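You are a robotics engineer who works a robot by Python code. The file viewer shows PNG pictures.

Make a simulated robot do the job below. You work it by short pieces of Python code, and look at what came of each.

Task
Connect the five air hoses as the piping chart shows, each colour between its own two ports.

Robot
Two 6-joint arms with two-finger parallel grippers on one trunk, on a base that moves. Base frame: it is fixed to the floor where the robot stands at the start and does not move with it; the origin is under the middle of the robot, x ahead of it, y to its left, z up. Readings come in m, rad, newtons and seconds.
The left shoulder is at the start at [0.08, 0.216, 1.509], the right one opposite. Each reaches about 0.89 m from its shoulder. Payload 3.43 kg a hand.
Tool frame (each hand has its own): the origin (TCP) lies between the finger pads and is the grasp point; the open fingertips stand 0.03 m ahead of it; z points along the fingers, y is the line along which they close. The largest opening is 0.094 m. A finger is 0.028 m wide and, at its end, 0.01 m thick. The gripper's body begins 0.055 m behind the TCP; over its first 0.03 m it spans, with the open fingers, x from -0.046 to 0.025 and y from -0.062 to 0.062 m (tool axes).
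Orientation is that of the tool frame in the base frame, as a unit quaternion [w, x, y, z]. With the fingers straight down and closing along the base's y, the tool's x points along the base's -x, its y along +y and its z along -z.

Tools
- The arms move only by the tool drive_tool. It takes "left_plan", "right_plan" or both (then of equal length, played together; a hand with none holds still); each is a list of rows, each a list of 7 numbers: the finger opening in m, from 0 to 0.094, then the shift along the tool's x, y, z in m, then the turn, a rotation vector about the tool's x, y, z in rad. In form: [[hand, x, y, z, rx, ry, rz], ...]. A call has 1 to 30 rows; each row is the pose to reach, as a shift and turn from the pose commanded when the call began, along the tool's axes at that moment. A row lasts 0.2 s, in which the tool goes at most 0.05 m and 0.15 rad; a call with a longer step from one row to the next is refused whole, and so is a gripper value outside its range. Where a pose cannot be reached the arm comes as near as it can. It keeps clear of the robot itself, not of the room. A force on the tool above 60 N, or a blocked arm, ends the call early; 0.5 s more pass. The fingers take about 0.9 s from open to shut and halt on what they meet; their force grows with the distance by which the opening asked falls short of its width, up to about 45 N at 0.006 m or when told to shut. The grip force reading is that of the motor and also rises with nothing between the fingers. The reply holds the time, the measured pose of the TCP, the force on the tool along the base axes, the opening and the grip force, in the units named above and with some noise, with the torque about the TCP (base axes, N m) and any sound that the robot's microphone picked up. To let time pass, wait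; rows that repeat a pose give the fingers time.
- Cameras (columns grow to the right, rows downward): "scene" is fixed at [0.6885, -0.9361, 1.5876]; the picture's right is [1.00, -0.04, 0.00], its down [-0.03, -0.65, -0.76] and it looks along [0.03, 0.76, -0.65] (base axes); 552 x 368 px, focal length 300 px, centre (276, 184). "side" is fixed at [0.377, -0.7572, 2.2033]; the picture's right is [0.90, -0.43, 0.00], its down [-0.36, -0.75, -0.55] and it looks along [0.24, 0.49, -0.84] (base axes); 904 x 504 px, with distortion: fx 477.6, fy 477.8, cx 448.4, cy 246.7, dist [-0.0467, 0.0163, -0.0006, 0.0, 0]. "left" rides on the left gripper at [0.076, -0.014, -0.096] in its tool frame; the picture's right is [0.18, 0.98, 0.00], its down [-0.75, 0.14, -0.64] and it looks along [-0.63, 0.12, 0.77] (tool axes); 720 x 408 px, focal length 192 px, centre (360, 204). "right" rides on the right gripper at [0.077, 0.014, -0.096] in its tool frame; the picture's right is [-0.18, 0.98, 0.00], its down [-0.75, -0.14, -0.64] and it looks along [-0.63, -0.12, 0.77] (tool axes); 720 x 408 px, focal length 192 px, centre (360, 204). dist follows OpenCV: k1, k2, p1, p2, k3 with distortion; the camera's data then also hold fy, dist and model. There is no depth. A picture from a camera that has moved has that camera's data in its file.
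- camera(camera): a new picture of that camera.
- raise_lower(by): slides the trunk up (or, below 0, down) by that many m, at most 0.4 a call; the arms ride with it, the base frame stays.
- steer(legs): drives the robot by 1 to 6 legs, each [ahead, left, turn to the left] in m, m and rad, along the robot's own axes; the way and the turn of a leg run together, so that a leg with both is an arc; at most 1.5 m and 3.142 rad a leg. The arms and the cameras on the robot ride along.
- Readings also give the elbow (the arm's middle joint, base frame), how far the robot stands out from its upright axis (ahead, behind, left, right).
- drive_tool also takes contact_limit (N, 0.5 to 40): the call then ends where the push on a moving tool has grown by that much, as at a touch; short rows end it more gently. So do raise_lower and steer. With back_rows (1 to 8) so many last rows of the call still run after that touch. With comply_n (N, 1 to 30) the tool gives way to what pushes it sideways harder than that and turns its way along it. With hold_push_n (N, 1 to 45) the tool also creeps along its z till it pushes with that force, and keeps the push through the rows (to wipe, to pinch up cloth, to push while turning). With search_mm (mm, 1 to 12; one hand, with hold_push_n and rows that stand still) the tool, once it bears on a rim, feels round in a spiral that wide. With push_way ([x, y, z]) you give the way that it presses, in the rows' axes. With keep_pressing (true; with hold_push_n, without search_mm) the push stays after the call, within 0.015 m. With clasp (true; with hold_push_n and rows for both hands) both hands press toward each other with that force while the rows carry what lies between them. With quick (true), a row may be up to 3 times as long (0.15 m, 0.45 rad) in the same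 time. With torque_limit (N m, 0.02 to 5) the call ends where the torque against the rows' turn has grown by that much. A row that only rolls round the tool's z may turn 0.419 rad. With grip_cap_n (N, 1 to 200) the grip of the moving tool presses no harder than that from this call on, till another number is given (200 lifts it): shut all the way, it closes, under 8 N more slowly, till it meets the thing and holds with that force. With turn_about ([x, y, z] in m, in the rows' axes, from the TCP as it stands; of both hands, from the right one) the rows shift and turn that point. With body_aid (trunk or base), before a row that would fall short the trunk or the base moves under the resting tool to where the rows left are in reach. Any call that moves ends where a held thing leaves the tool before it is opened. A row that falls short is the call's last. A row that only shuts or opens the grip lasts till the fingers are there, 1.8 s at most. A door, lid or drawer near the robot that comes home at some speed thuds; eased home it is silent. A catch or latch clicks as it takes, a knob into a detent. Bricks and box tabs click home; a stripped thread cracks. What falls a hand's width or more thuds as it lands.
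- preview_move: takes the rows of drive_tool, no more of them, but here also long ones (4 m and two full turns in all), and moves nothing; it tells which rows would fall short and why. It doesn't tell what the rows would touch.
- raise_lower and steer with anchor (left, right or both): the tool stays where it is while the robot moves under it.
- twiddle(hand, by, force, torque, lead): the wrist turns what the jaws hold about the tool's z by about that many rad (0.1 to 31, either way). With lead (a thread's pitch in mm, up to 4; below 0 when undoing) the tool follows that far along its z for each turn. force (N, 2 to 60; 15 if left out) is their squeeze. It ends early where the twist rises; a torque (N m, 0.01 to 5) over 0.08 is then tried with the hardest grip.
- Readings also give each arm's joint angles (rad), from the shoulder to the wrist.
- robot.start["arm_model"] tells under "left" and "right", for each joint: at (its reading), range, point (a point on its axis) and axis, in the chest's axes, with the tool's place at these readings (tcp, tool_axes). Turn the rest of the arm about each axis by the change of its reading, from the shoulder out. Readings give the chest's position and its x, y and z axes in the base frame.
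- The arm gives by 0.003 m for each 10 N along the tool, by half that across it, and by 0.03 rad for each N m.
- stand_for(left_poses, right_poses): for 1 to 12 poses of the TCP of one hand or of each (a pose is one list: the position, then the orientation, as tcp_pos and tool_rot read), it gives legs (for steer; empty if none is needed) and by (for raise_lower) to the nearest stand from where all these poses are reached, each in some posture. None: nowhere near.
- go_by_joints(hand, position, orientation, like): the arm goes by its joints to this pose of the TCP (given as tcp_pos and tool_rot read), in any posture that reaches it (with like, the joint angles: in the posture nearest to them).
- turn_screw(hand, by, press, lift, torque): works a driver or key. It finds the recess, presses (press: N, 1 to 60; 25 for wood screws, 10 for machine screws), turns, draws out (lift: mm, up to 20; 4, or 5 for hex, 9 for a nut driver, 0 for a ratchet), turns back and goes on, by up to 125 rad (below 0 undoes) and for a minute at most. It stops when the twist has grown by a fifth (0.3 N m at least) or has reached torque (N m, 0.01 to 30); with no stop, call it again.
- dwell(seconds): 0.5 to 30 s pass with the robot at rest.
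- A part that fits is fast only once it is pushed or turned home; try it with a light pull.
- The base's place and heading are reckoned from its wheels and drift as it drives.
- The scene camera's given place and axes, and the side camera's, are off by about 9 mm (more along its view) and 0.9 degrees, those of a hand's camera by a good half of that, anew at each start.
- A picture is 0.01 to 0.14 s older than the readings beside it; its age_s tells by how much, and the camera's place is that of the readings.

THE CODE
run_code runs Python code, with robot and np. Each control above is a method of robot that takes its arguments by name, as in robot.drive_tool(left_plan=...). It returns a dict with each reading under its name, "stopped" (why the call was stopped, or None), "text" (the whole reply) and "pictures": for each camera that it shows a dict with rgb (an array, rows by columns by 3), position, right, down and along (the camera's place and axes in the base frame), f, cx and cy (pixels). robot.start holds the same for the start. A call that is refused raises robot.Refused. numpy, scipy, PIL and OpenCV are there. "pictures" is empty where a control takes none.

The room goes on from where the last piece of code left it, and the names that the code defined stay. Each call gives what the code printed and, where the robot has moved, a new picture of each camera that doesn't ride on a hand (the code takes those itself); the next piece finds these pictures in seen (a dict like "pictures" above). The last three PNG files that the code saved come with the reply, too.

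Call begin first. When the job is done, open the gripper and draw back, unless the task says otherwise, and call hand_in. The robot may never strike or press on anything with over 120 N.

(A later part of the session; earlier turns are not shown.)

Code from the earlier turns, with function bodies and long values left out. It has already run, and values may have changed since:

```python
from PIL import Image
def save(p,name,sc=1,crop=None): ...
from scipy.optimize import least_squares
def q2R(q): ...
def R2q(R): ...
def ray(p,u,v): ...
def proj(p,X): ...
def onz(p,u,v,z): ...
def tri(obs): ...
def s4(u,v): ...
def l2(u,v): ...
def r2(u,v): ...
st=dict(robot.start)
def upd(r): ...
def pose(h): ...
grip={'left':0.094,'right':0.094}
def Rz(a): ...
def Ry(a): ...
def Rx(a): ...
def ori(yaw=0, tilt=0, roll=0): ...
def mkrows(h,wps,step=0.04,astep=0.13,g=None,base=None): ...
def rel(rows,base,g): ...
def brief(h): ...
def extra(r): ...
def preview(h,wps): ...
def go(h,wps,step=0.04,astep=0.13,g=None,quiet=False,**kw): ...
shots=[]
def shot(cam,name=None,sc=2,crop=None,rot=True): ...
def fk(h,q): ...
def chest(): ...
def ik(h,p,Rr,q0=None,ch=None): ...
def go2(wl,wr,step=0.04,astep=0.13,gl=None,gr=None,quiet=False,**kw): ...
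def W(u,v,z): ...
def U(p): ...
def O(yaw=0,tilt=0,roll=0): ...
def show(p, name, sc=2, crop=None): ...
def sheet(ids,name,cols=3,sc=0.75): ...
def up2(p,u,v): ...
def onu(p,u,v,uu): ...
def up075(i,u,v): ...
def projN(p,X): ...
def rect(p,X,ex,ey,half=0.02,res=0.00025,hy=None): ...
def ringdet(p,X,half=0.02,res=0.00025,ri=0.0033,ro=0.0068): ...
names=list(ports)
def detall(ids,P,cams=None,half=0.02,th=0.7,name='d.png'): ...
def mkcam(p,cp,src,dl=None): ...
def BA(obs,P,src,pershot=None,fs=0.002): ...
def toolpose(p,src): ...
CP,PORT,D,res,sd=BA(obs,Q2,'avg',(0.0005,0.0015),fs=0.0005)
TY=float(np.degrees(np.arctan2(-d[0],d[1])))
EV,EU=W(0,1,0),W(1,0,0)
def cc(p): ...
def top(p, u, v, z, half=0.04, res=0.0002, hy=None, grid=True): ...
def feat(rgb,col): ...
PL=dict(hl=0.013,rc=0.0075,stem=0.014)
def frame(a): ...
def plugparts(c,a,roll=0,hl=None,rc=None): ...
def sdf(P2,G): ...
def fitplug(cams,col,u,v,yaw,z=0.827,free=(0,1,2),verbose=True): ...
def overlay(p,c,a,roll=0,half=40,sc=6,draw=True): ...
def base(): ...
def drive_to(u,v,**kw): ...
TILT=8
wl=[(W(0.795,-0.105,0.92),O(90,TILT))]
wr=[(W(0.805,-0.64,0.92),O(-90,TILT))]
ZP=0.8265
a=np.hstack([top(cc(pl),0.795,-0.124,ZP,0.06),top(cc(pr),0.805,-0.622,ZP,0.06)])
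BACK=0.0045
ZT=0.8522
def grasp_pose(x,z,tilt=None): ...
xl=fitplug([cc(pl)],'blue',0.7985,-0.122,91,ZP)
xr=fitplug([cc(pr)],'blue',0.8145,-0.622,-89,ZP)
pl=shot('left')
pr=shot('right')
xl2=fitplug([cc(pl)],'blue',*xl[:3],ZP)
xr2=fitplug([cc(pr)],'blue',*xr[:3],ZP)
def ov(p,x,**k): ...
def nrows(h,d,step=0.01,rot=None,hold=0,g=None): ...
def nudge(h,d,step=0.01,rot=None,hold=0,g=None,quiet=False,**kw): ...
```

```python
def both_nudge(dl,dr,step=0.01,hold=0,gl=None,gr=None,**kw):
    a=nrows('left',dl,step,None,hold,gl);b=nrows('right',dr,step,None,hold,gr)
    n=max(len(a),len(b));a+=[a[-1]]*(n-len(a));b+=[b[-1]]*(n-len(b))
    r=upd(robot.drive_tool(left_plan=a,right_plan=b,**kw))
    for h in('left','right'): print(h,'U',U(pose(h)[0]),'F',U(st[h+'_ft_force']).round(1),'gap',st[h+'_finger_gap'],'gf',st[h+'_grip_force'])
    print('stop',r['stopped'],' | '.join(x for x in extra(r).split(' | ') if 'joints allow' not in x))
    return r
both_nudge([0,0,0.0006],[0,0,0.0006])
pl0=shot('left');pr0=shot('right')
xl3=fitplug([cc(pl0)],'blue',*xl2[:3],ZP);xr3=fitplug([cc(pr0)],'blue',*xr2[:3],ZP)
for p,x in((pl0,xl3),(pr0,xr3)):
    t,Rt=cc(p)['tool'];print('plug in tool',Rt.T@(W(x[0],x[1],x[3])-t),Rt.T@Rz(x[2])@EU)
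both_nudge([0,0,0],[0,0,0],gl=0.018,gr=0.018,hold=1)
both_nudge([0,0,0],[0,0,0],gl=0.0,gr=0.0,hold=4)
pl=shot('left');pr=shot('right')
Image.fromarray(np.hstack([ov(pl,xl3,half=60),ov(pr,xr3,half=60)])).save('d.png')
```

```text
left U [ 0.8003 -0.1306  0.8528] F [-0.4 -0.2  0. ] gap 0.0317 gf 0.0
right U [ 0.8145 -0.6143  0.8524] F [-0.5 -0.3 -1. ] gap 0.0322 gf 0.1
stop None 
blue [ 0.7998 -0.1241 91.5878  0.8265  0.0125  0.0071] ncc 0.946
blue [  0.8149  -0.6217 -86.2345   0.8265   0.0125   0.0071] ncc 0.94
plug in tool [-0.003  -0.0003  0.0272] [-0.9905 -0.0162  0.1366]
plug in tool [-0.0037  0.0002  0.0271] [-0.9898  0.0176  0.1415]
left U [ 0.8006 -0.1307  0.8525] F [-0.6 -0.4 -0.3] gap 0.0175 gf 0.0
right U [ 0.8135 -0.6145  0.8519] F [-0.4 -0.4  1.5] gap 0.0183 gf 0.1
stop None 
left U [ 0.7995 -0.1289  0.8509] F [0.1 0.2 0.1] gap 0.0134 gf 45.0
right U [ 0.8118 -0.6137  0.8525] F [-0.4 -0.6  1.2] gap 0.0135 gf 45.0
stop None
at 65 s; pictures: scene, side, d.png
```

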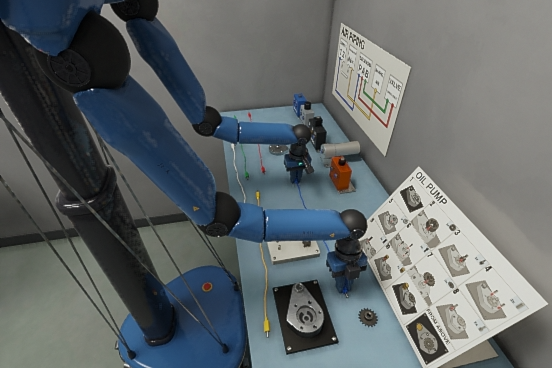

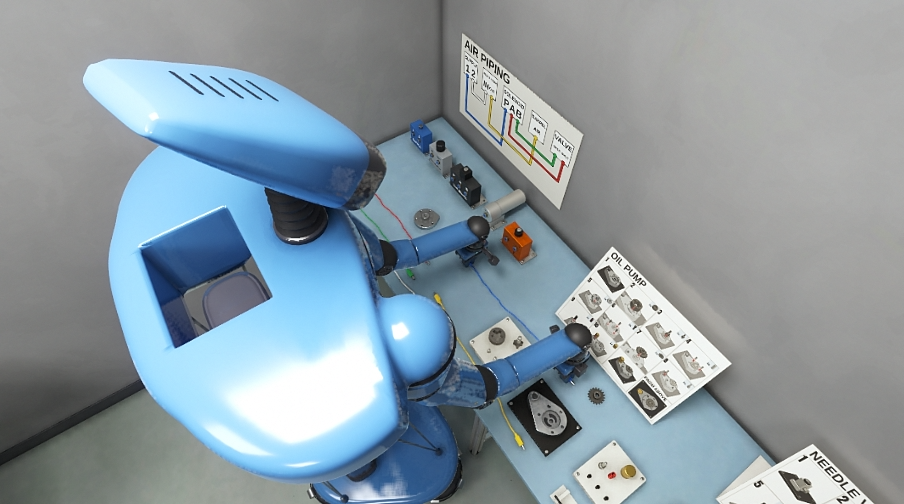

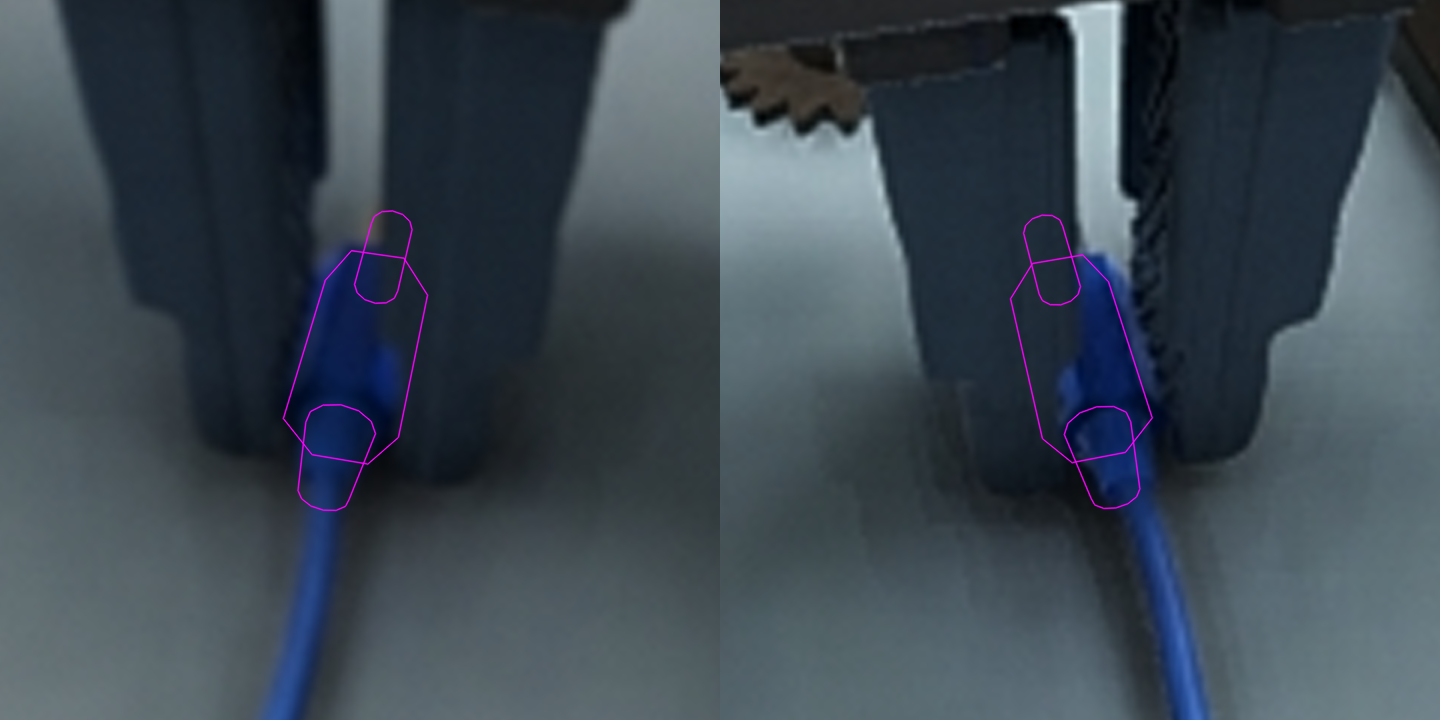

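```python
r=go2([(W(0.80,-0.135,0.88),O(90,TILT)),(W(0.80,-0.155,1.0),O(80,TILT))],[(W(0.812,-0.609,0.88),O(-88,TILT)),(W(0.80,-0.59,1.0),O(-80,TILT))],step=0.025)
upd(robot.raise_lower(by=0.035))
pl=shot('left');pr=shot('right');show(pl,'l.png');show(pr,'r.png')
```

```text
stopped: None | left joints allow a turn about the tool's z of: [4.363, -1.396] | right joints allow a turn about the tool's z of: [1.571, -4.189]
left p [ 0.8138 -0.0382  1.0003] z [ 0.0063  0.1395 -0.9902] F [-0.5, 0.6, -0.1] gap 0.0134 gf 45.0 q [-0.152, 0.253, 0.0, 1.681, -0.148, -1.925, 1.496]
right p [ 0.8787 -0.4641  1.0003] z [ 0.0426 -0.1289 -0.9907] F [1.2, 0.4, 0.0] gap 0.0135 gf 45.2 q [0.028, 0.246, 0.0, 1.691, -0.143, -1.906, 1.314]
at 68 s; pictures: scene, side, l.png, r.png
```

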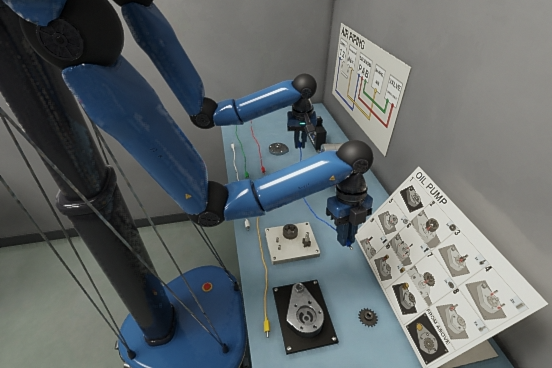

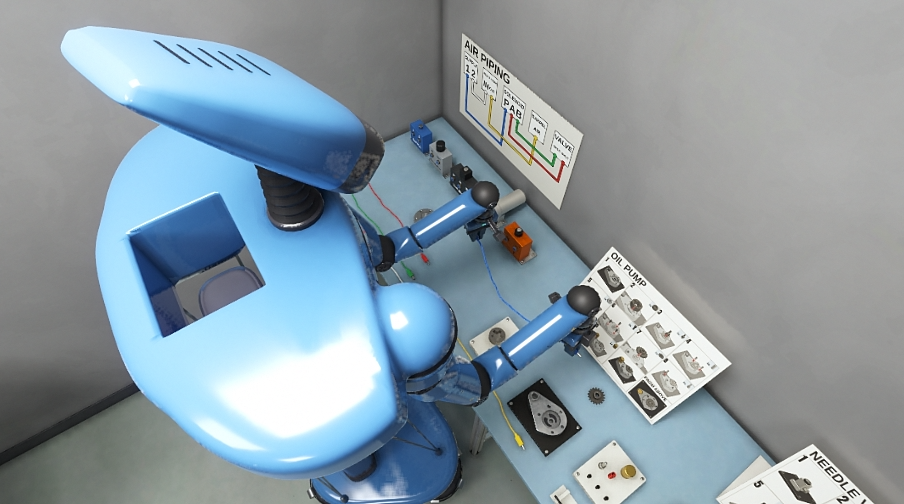

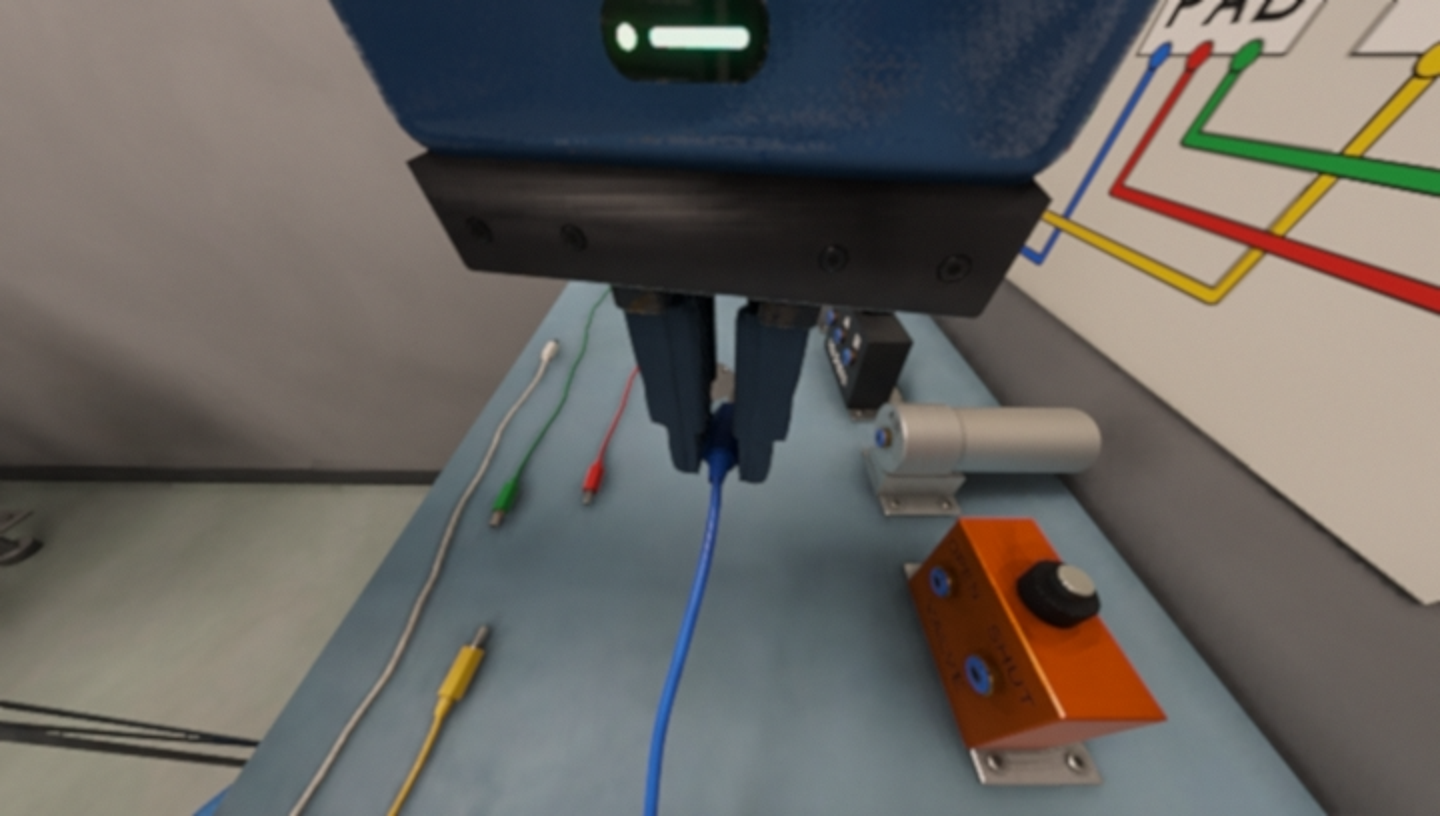

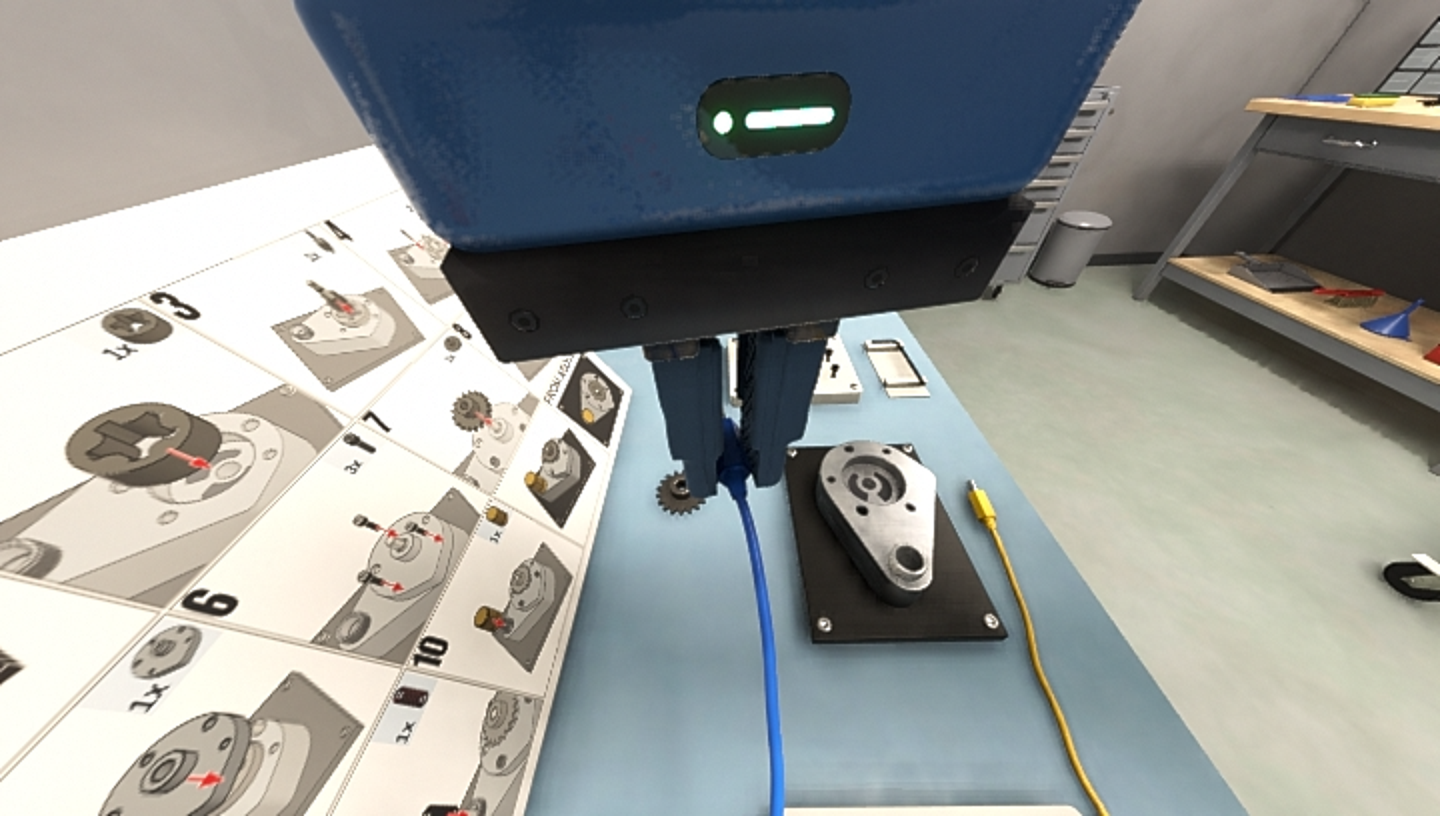

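```python
drive_to(0.29,0.15)
print(U(pose('left')[0]),U(pose('right')[0]))
wl=[(W(0.80,0.38,1.02),O(40,TILT)),(W(0.82,0.42,1.0),O(0,TILT))];wr=[(W(0.80,0.02,1.02),O(-40,TILT)),(W(0.82,0.15,1.0),O(0,TILT))]
for h,w in(('left',wl),('right',wr)):
    q=None
    for p_,R_ in w: q,e=ik(h,p_,R_,q);print(h,q,e)
```

```text
steer: None  (array([0.2914, 0.1464]), np.float64(0.7165944859487396)) [0.2622, 0.186, 1.4989]
[0.8042 0.3267 1.0356] [ 0.8086 -0.1066  1.0354]
left [-0.0097  0.1829  0.      1.7348 -0.0906 -1.8098  0.6731] 8.46265470722532e-09
left [ 0.1261  0.219   0.      1.6221  0.0205 -1.7031 -0.1304] 6.037685076892658e-09
right [-0.2477  0.2105  0.      1.6993 -0.1191 -1.8275  0.9193] 1.6545073609217624e-09
right [-0.469   0.348   0.      1.4388 -0.0655 -1.6633  0.4674] 5.073612423046983e-09
at 71 s; pictures: scene, side
```

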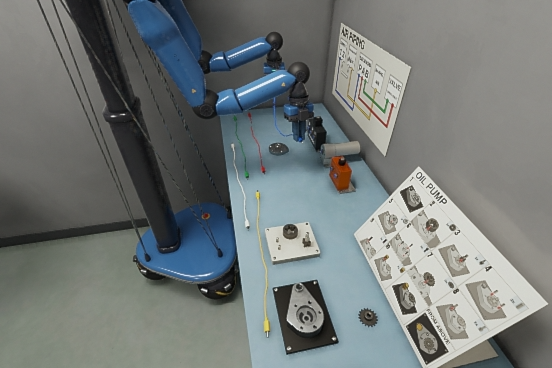

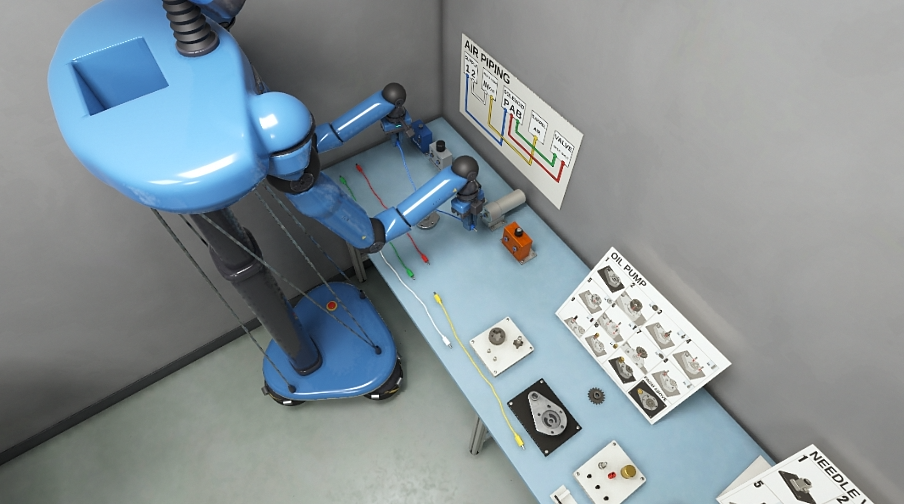

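```python
r=go2(wl,wr,step=0.03,quiet=True)
upd(robot.raise_lower(by=-0.08))
upd(robot.dwell(seconds=0.5));pl=shot('left');pr=shot('right');show(pl,'l.png');show(pr,'r.png')
print(U(pose('left')[0]),U(pose('right')[0]))
obs=detall([pl['id'],pr['id']],PORT,cams=cc,half=0.022,th=0.8)
```

```text
[0.8192 0.4219 0.9204] [0.8206 0.1524 0.9179]
at 76 s; pictures: scene, side, l.png, r.png, d.png
```

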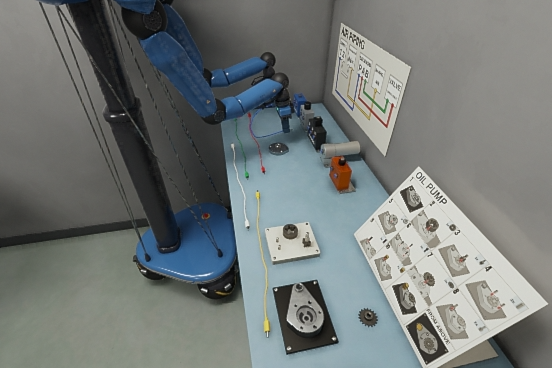

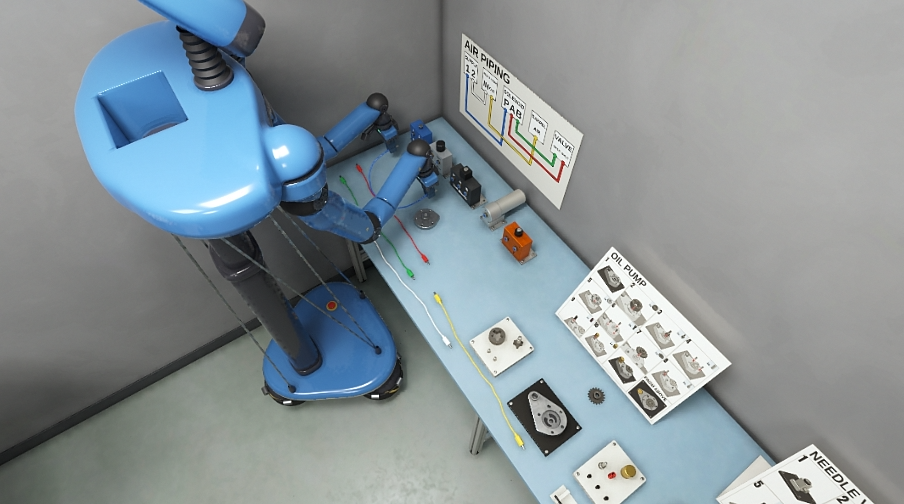

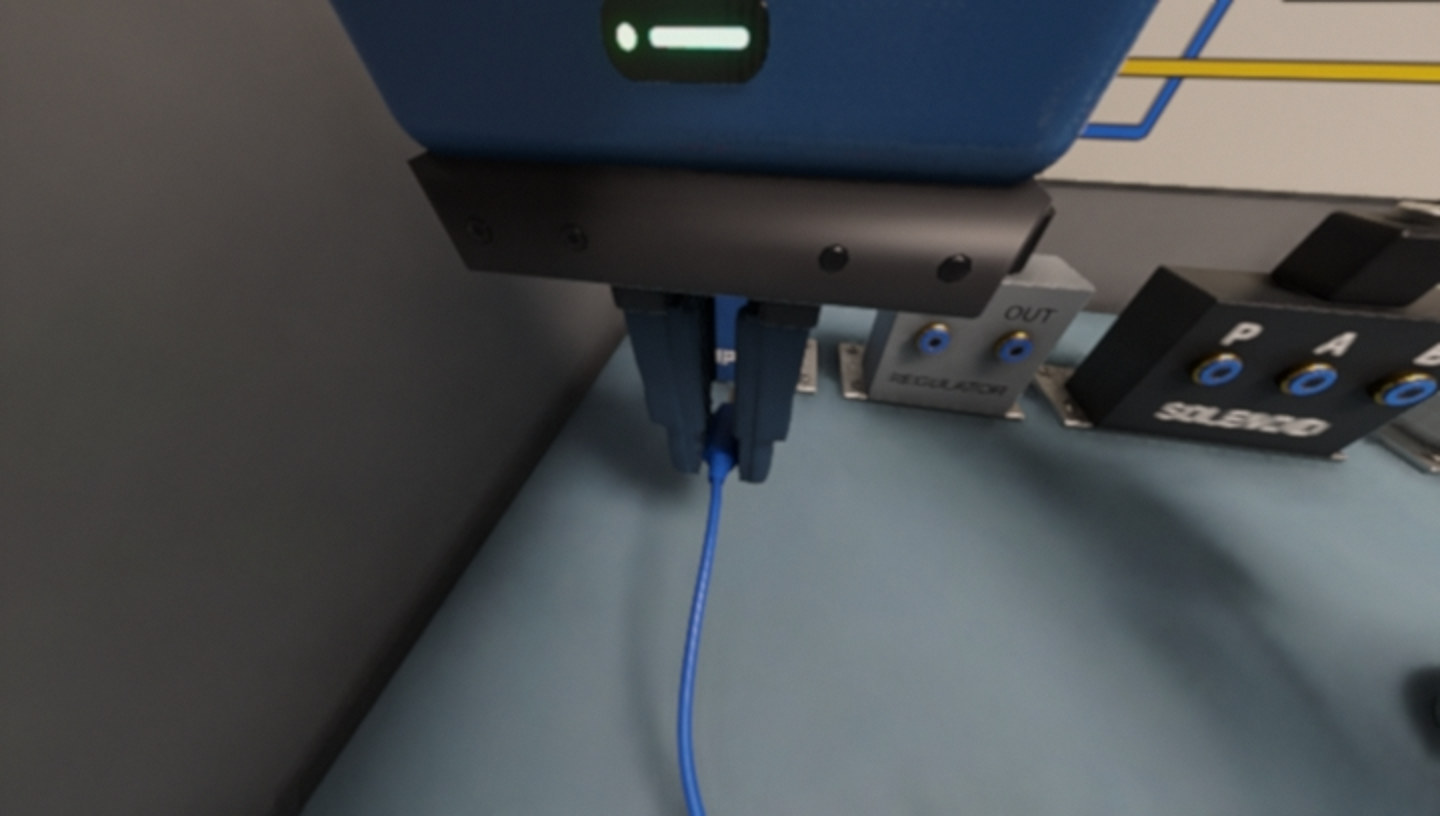

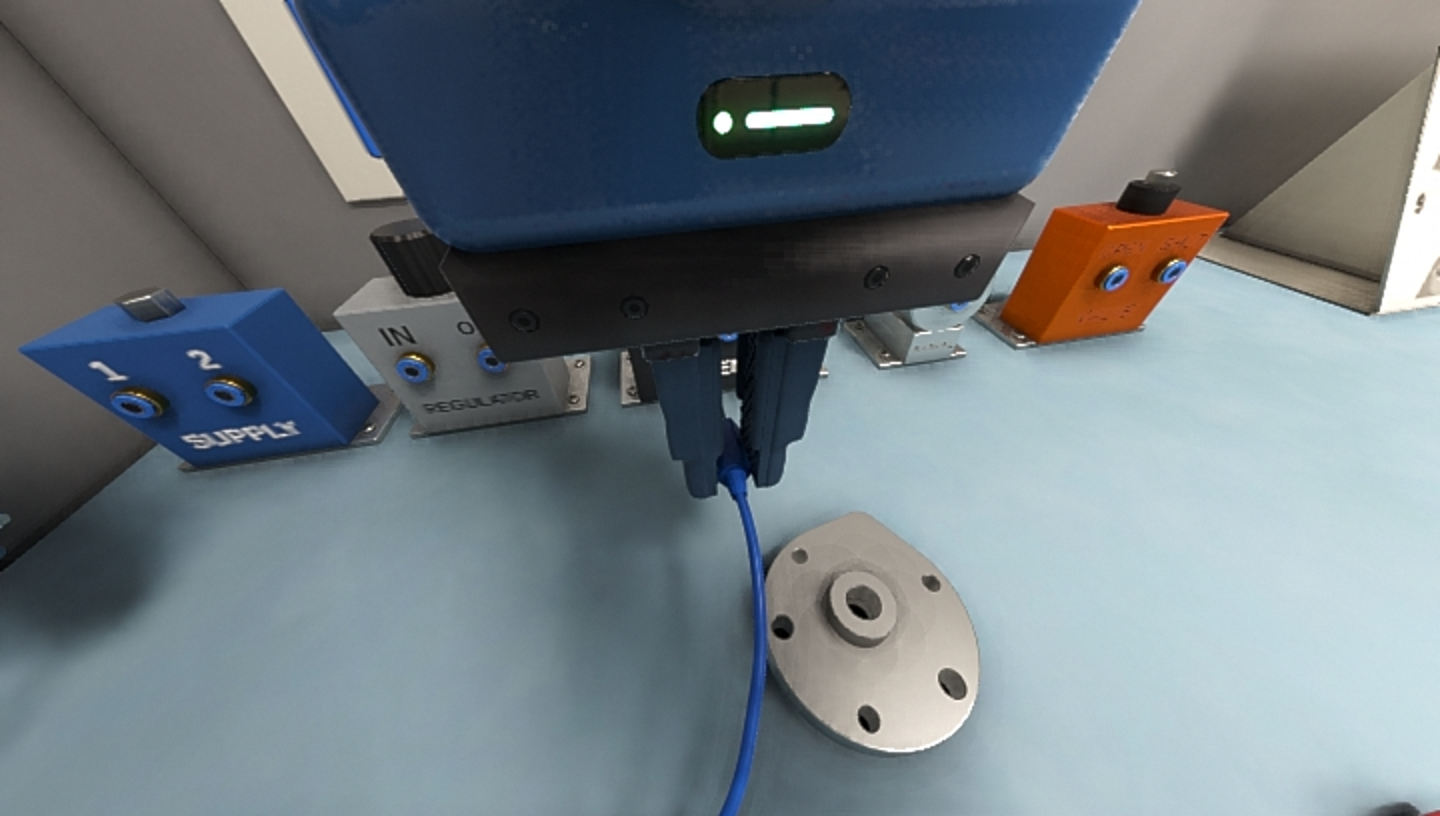

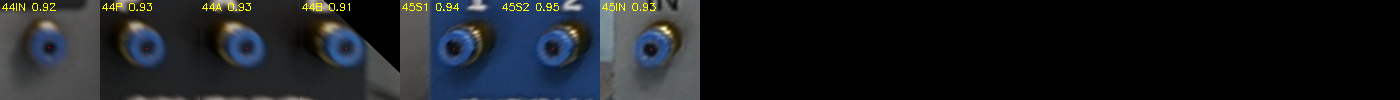

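```python
PT={k:U(PORT[k]) for k in names}   # ports in the table's own frame
OFF=np.zeros(3);TY0=TY
def W(u,v,z): return Rz(TY)@np.array([u,v,z],float)+OFF
def U(p): return Rz(-TY)@(np.array(p,float)-OFF)
def Wv(u,v,z): return Rz(TY)@np.array([u,v,z],float)
def Uv(p): return Rz(-TY)@np.array(p,float)
def setframe(ty,off):
    global TY,OFF,EU,EV,PORT
    TY=float(ty);OFF=np.array(off,float);EU,EV=Wv(1,0,0),Wv(0,1,0);PORT={k:W(*PT[k]) for k in names}
def nudge(h,d,step=0.01,rot=None,hold=0,g=None,quiet=False,**kw):
    r=upd(robot.drive_tool(**{h+'_plan':nrows(h,d,step,rot,hold,g)},**kw))
    e=' | '.join(x for x in extra(r).split(' | ') if 'joints allow' not in x)
    if not quiet or r['stopped']: print(h,'U',U(pose(h)[0]),'F',Uv(st[h+'_ft_force']).round(1),'gap',st[h+'_finger_gap'],'gf',st[h+'_grip_force'],'|',e)
    return r
def both_nudge(dl,dr,step=0.01,hold=0,gl=None,gr=None,quiet=False,**kw):
    a=nrows('left',dl,step,None,hold,gl);b=nrows('right',dr,step,None,hold,gr)
    n=max(len(a),len(b));a+=[a[-1]]*(n-len(a));b+=[b[-1]]*(n-len(b))
    r=upd(robot.drive_tool(left_plan=a,right_plan=b,**kw))
    if not quiet or r['stopped']:
        for h in('left','right'): print(h,'U',U(pose(h)[0]),'F',Uv(st[h+'_ft_force']).round(1),'gap',st[h+'_finger_gap'],'gf',st[h+'_grip_force'])
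        print('stop',r['stopped'],' | '.join(x for x in extra(r).split(' | ') if 'joints allow' not in x))
    return r
used=set()
def freeports(): return {k:PORT[k] for k in names if k not in used}
def localize(obs,sp=0.0005,sr=0.0015):
    ids=sorted({o[0] for o in obs});piv=W(0.93,0.15,0)
    def un(x):
        Rr=Rz(np.degrees(x[3]));return Rr,piv+x[:3]
    def f(x):
        Rr,t=un(x);cm={i:mkcam(shots[i],CP[shots[i]['cam']],'avg',x[4+6*j:10+6*j]) for j,i in enumerate(ids)}
        r=[(projN(cm[o[0]],Rr@(PORT[o[1]]-piv)+t)-o[2])/0.15 for o in obs]
        r+=[x[4:]/np.tile([sp]*3+[sr]*3,len(ids)),x[:4]/[.02,.02,.0005,.03]]
        return np.concatenate(r)
    s=least_squares(f,np.zeros(4+6*len(ids)),loss='soft_l1',f_scale=3,x_scale=.001)
    Rr,t=un(s.x);print('frame shift',Uv(s.x[:3]),np.degrees(s.x[3]),'rms',np.sqrt(np.mean(s.fun[:2*len(obs)]**2))*.15,'n',len(obs))
    setframe(TY+np.degrees(s.x[3]),Rr@(OFF-piv)+t)
def pnp(p,th=0.86,name=None,half=0.012,sp=0.0006,sr=0.0015,verbose=True):
    obs=detall([p['id']],freeports(),cams=cc,half=half,th=th,name=name)
    def f(x):
        c=mkcam(p,CP[p['cam']],'avg',x)
        return np.concatenate([(projN(c,PORT[o[1]])-o[2])/0.15 for o in obs]+[x/np.array([sp]*3+[sr]*3)])
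    s=least_squares(f,np.zeros(6),loss='soft_l1',f_scale=3,x_scale=.001)
    if verbose: print('pnp',p['cam'],[o[1] for o in obs],Uv(s.x[:3])*1000,s.x[3:]*1000,'rms',round(float(np.sqrt(np.mean(s.fun[:2*len(obs)]**2))*.15),2) if obs else None)
    return mkcam(p,CP[p['cam']],'avg',s.x)
locobs=[o for o in obs if o[3]>0.88];localize(locobs)
INH={'left':np.array([-0.003,0,0.0268]),'right':np.array([-0.0037,0,0.0268])}   # hex centre in the tool frame
AX=np.array([-np.cos(np.radians(TILT)),0,np.sin(np.radians(TILT))])
def tip_tool(h): return INH[h]+AX*(PL['hl']+PL['stem'])
def port_pose(h,k,gap,dv=0,dz=0):
    Rt=O(0,TILT);return PORT[k]+Wv(-gap,dv,dz)-Rt@tip_tool(h),Rt
wl=[port_pose('left','S1',0.025)];wr=[(W(0.81,0.24,0.93),O(30,25)),(W(0.83,0.28,0.905),O(55,40))]
for h,w in(('left',wl),('right',wr)):
    q=None
    for p_,R_ in w: q,e=ik(h,p_,R_,q);print(h,U(p_),q,e)
print(preview('right',wr))
```

```text
frame shift [ 0.0011 -0.0001 -0.0001] -0.10184623247109438 rms 0.04725478092423867 n 7
left [0.8756 0.4573 0.9084] [ 0.1849  0.391   0.      1.3361  0.027  -1.5899 -0.1929] 1.3956415319105262e-09
right [0.81 0.24 0.93] [-0.6182  0.2764  0.      1.5197 -0.0452 -1.3619  0.1047] 1.6006885817499093e-11
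right [0.83  0.28  0.905] [-0.5492  0.2794  0.      1.3469  0.3044 -0.99   -0.4842] 8.480793755736052e-12
every row is in reach
at 76 s; pictures: scene, side
```

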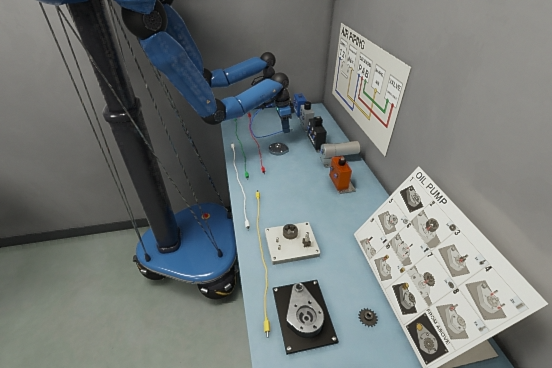

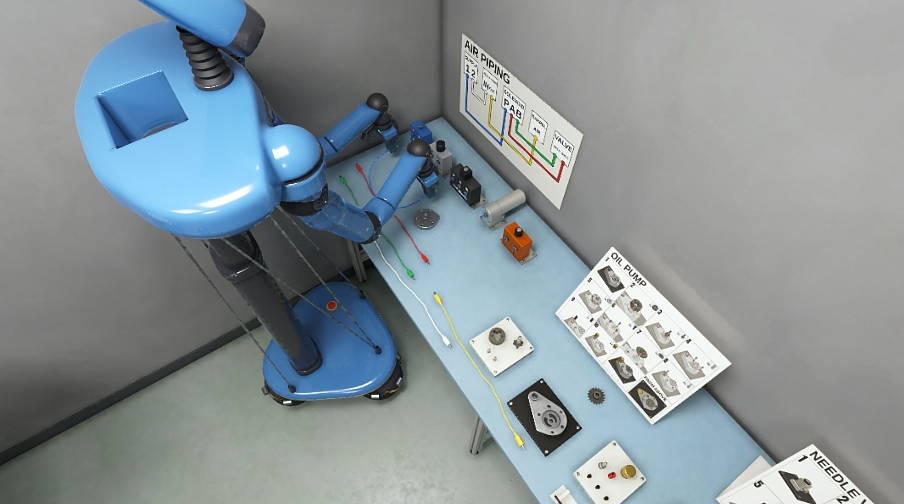

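```python
wl=[(W(0.84,0.457,0.91),O(0,TILT)),port_pose('left','S1',0.02)];wr=[(W(0.83,0.22,0.93),O(20,25)),(W(0.865,0.27,0.915),O(35,40))]
r=go2(wl,wr,step=0.025)
upd(robot.dwell(seconds=0.7));pl=shot('left');pr=shot('right');show(pl,'l.png');show(pr,'r.png')
cl=pnp(pl);cr=pnp(pr)
def held(h,c):
    t,Rt=c['tool'];return t+Rt@INH[h],Rt@AX
c,a=held('left',cl);print('tip-port',Uv(c+a*(PL['hl']+PL['stem'])-PORT['S1']),Uv(a))
Image.fromarray(np.hstack([overlay(cr,c,a,half=30,sc=8),overlay(cr,c,a,half=30,sc=8,draw=False),overlay(cl,c,a,half=30,sc=8)])).save('d.png')
```

```text
stopped: None | left joints allow a turn about the tool's z of: [2.793, -3.142] | right joints allow a turn about the tool's z of: [2.967, -2.967]
left p [0.8044 0.5816 0.9074] z [ 0.1448  0.0165 -0.9893] F [0.9, 0.6, -0.7] gap 0.0134 gf 45.0 q [0.183, 0.401, 0.0, 1.318, 0.033, -1.578, -0.194]
right p [0.8152 0.3956 0.9166] z [ 0.466   0.4474 -0.7633] F [-0.5, 0.2, -0.1] gap 0.0135 gf 45.4 q [-0.586, 0.319, 0.0, 1.319, 0.016, -0.941, -0.021]
pnp left ['S2', 'IN', 'OUT'] [ 0.7326 -0.3137 -0.5041] [0.9987 0.2023 0.159 ] rms 0.09
pnp right ['S1', 'S2', 'P', 'A'] [ 0.6176 -0.0657 -0.2103] [ 1.239   0.1454 -1.7442] rms 0.08
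tip-port [-0.021  -0.0002 -0.0007] [ 1.     -0.0023  0.0049]
at 79 s; pictures: scene, side, l.png, r.png, d.png
```

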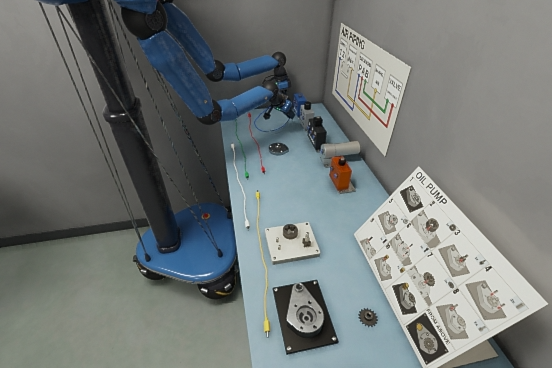

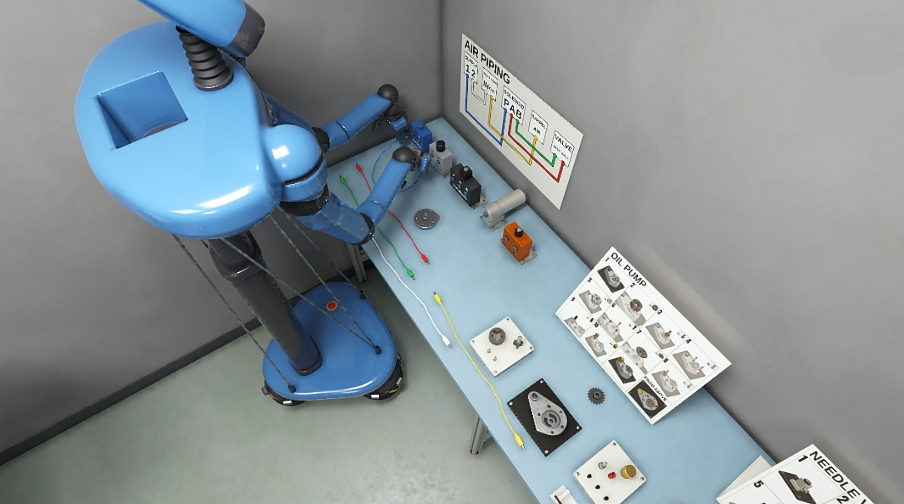

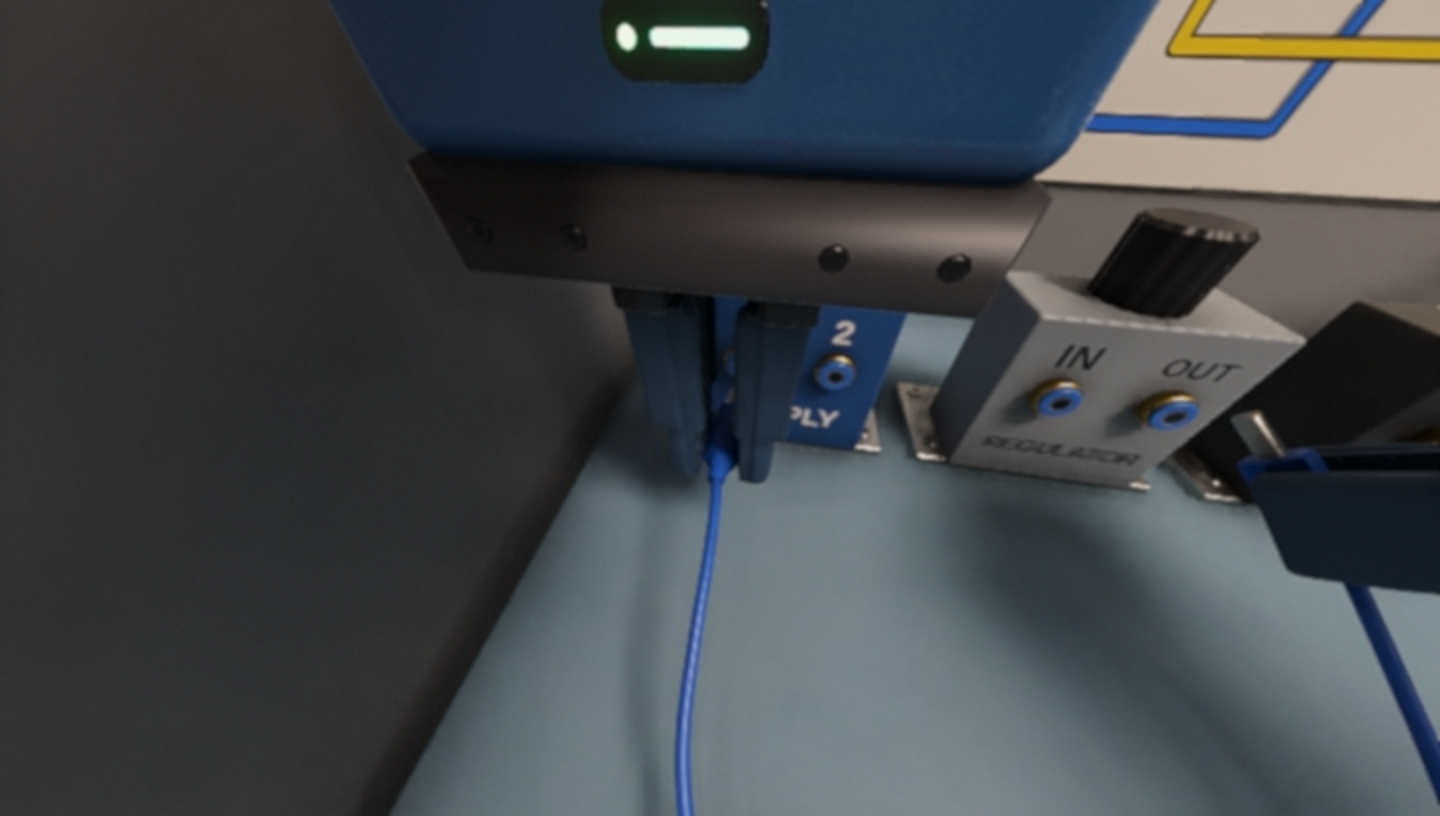

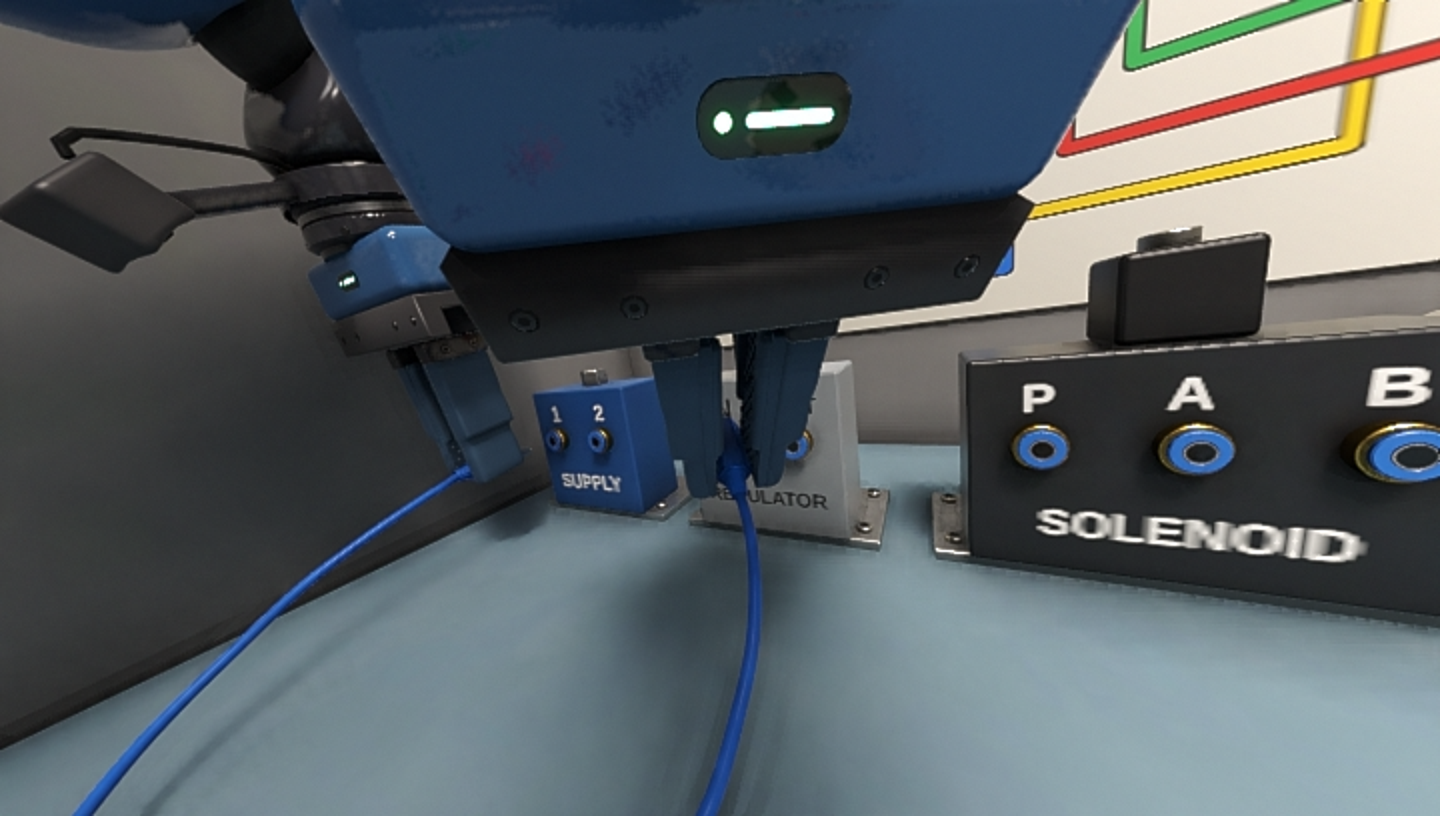

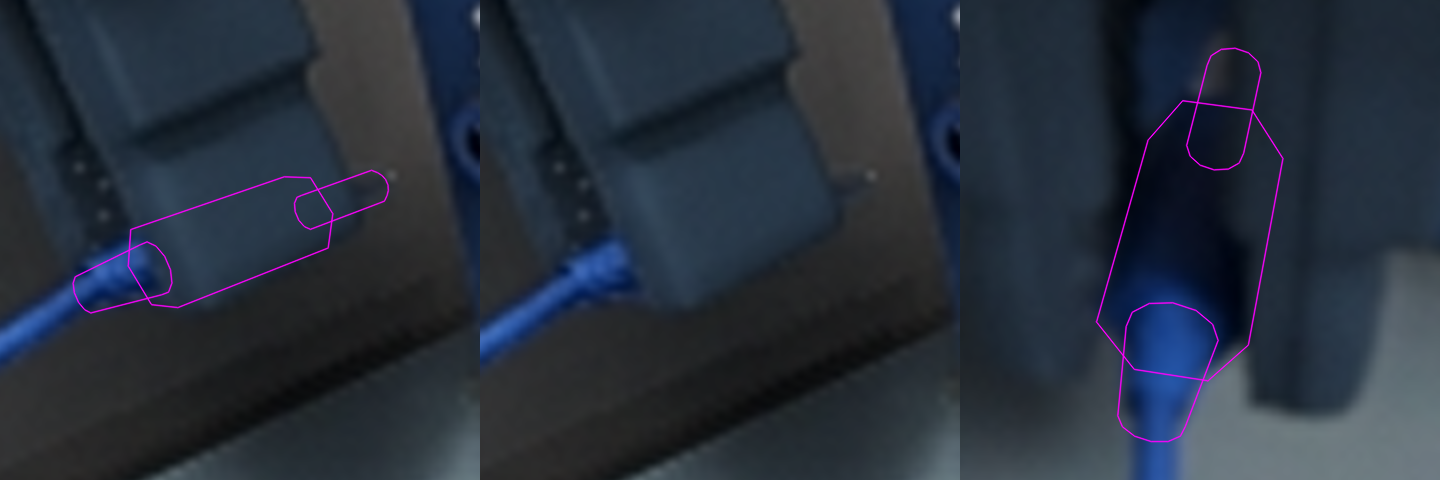

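```python
INH['left']=np.array([-0.003,0.0004,0.0259]);INH['right']=np.array([-0.0037,-0.0006,0.0259])
def tiperr(h,k,c=None):
    t,Rt=c['tool'] if c is not None else pose(h);return Uv(t+Rt@tip_tool(h)-PORT[k])
print(tiperr('left','S1',cl))
nudge('left',Wv(0.016,0,0),step=0.005,contact_limit=5)
print(tiperr('left','S1'))
r=nudge('left',Wv(0.022,0,0),step=0.001,contact_limit=6)
print(tiperr('left','S1'))
upd(robot.dwell(seconds=0.5));pl=shot('left');pr=shot('right');cl=pnp(pl);cr=pnp(pr);print(tiperr('left','S1',cl),Uv(st['left_ft_force']),Uv(st['left_ft_torque']))
c,a=held('left',cl)
Image.fromarray(np.hstack([overlay(cr,c,a,half=30,sc=8),overlay(cr,c,a,half=30,sc=8,draw=False),overlay(cl,c,a,half=30,sc=8)])).save('d.png')
```

```text
[-0.0211  0.0002  0.0002]
left U [0.8955 0.4567 0.9082] F [ 0.1 -0.1  0.4] gap 0.0134 gf 44.5 | 
[-0.0052 -0.0005  0.0008]
left U [0.9038 0.4579 0.907 ] F [-0.4  2.2 -1.1] gap 0.0134 gf 45.0 | stopped in row 12 (left hand): the force on the tool changed by as much as was asked; the commanded pose now lies on the row's line, as far along as the tool got
[ 0.0031  0.001  -0.0004]
pnp left ['S2', 'IN', 'OUT'] [0.7949 0.0782 0.2449] [ 0.0461 -0.1529  0.3382] rms 0.04
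pnp right ['S2', 'P', 'A'] [ 0.5936 -0.0776 -0.2558] [ 0.9156  0.126  -1.4849] rms 0.07
[ 0.0045  0.0007 -0.0002] [-0.8361  3.2559  0.8   ] [ 0.0579 -0.0186  0.09  ]
at 83 s; pictures: scene, side, d.png
```

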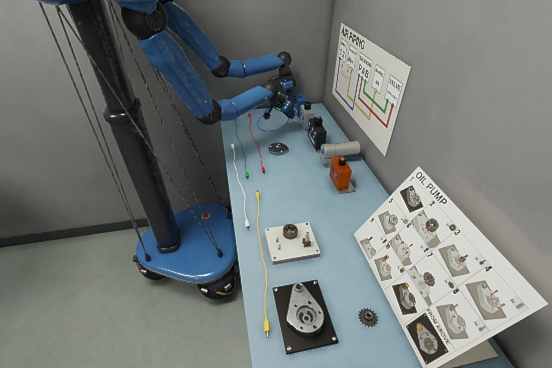

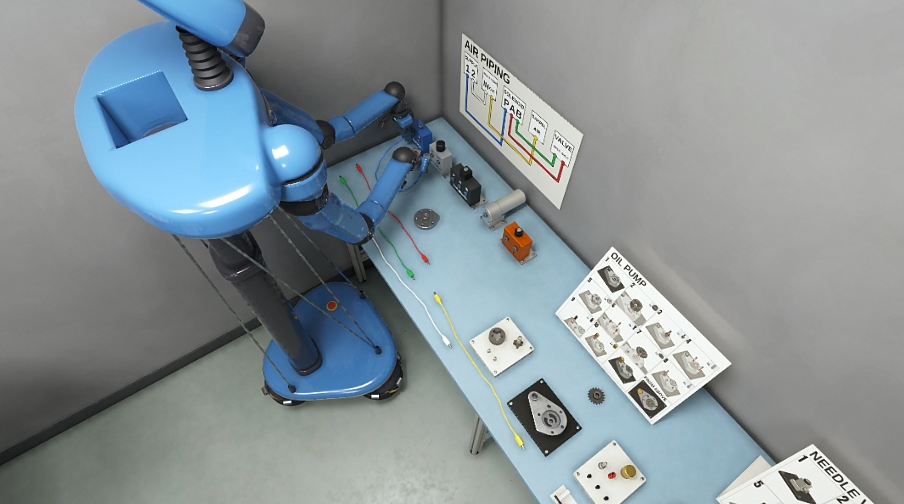

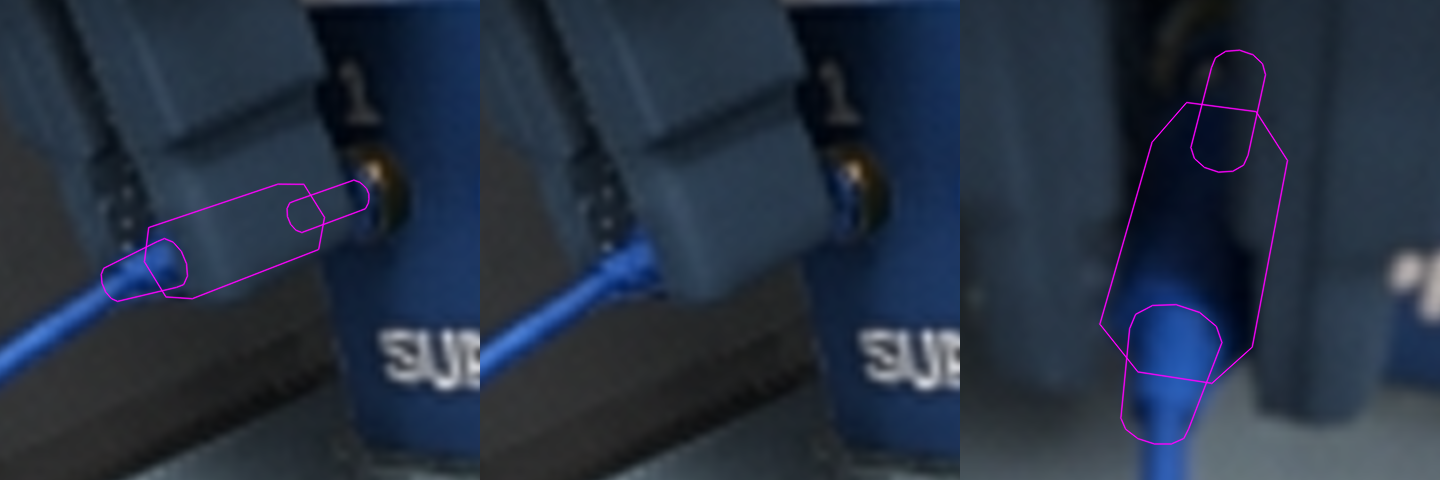

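```python
def force(h):
    upd(robot.dwell(seconds=0.5));return Uv(st[h+'_ft_force'])
def step_in(h,k,n,ds=0.0015,fmax=22):
    F=force(h)
    for i in range(n):
        lat=np.where(np.abs(F[1:])>1.0,np.clip(F[1:]*0.00015,-0.0007,0.0007),0)
        r=nudge(h,Wv(ds,*lat),quiet=True,hold=2);e=' | '.join(x for x in extra(r).split(' | ') if 'joints allow' not in x)
        F=Uv(st[h+'_ft_force']);print(i,(tiperr(h,k)*1000).round(1),F.round(1),Uv(st[h+'_ft_torque']).round(2),st[h+'_finger_gap'],e)
        if F[0]<-fmax or r['stopped']: break
step_in('left','S1',9,fmax=16)
```

```text
0 [ 3.2  1.  -0.5] [-2.9  1.9  1.2] [0.06 0.04 0.06] 0.0134 
1 [ 4.8  0.2 -0.6] [-3.4  1.1  1.8] [0.02 0.06 0.04] 0.0134 
2 [ 6.2 -0.1 -0.6] [-4.9  1.7  1.4] [0.03 0.08 0.05] 0.0134 
3 [ 7.  0. -0.] [-7.2  1.7  0.4] [0.07 0.21 0.07] 0.0134 
4 [ 7.4  0.1 -0. ] [-9.1 -0.1  2.2] [0.04 0.19 0.01] 0.0134 
5 [ 7.5  0.1 -1.7] [-10.4   0.5   1. ] [0.02 0.23 0.02] 0.0134 
6 [ 7.9 -0.  -1.1] [-13.5   0.9   1.4] [0.02 0.32 0.02] 0.0134 
7 [ 8.   0.  -1.2] [-14.9  -0.7   0.5] [0.02 0.33 0.01] 0.0134 
8 [11.5  0.6 -0.6] [-11.5  -2.    0.1] [-0.02  0.3   0.01] 0.0134 heard: snap
at 90 s; pictures: scene, side
```

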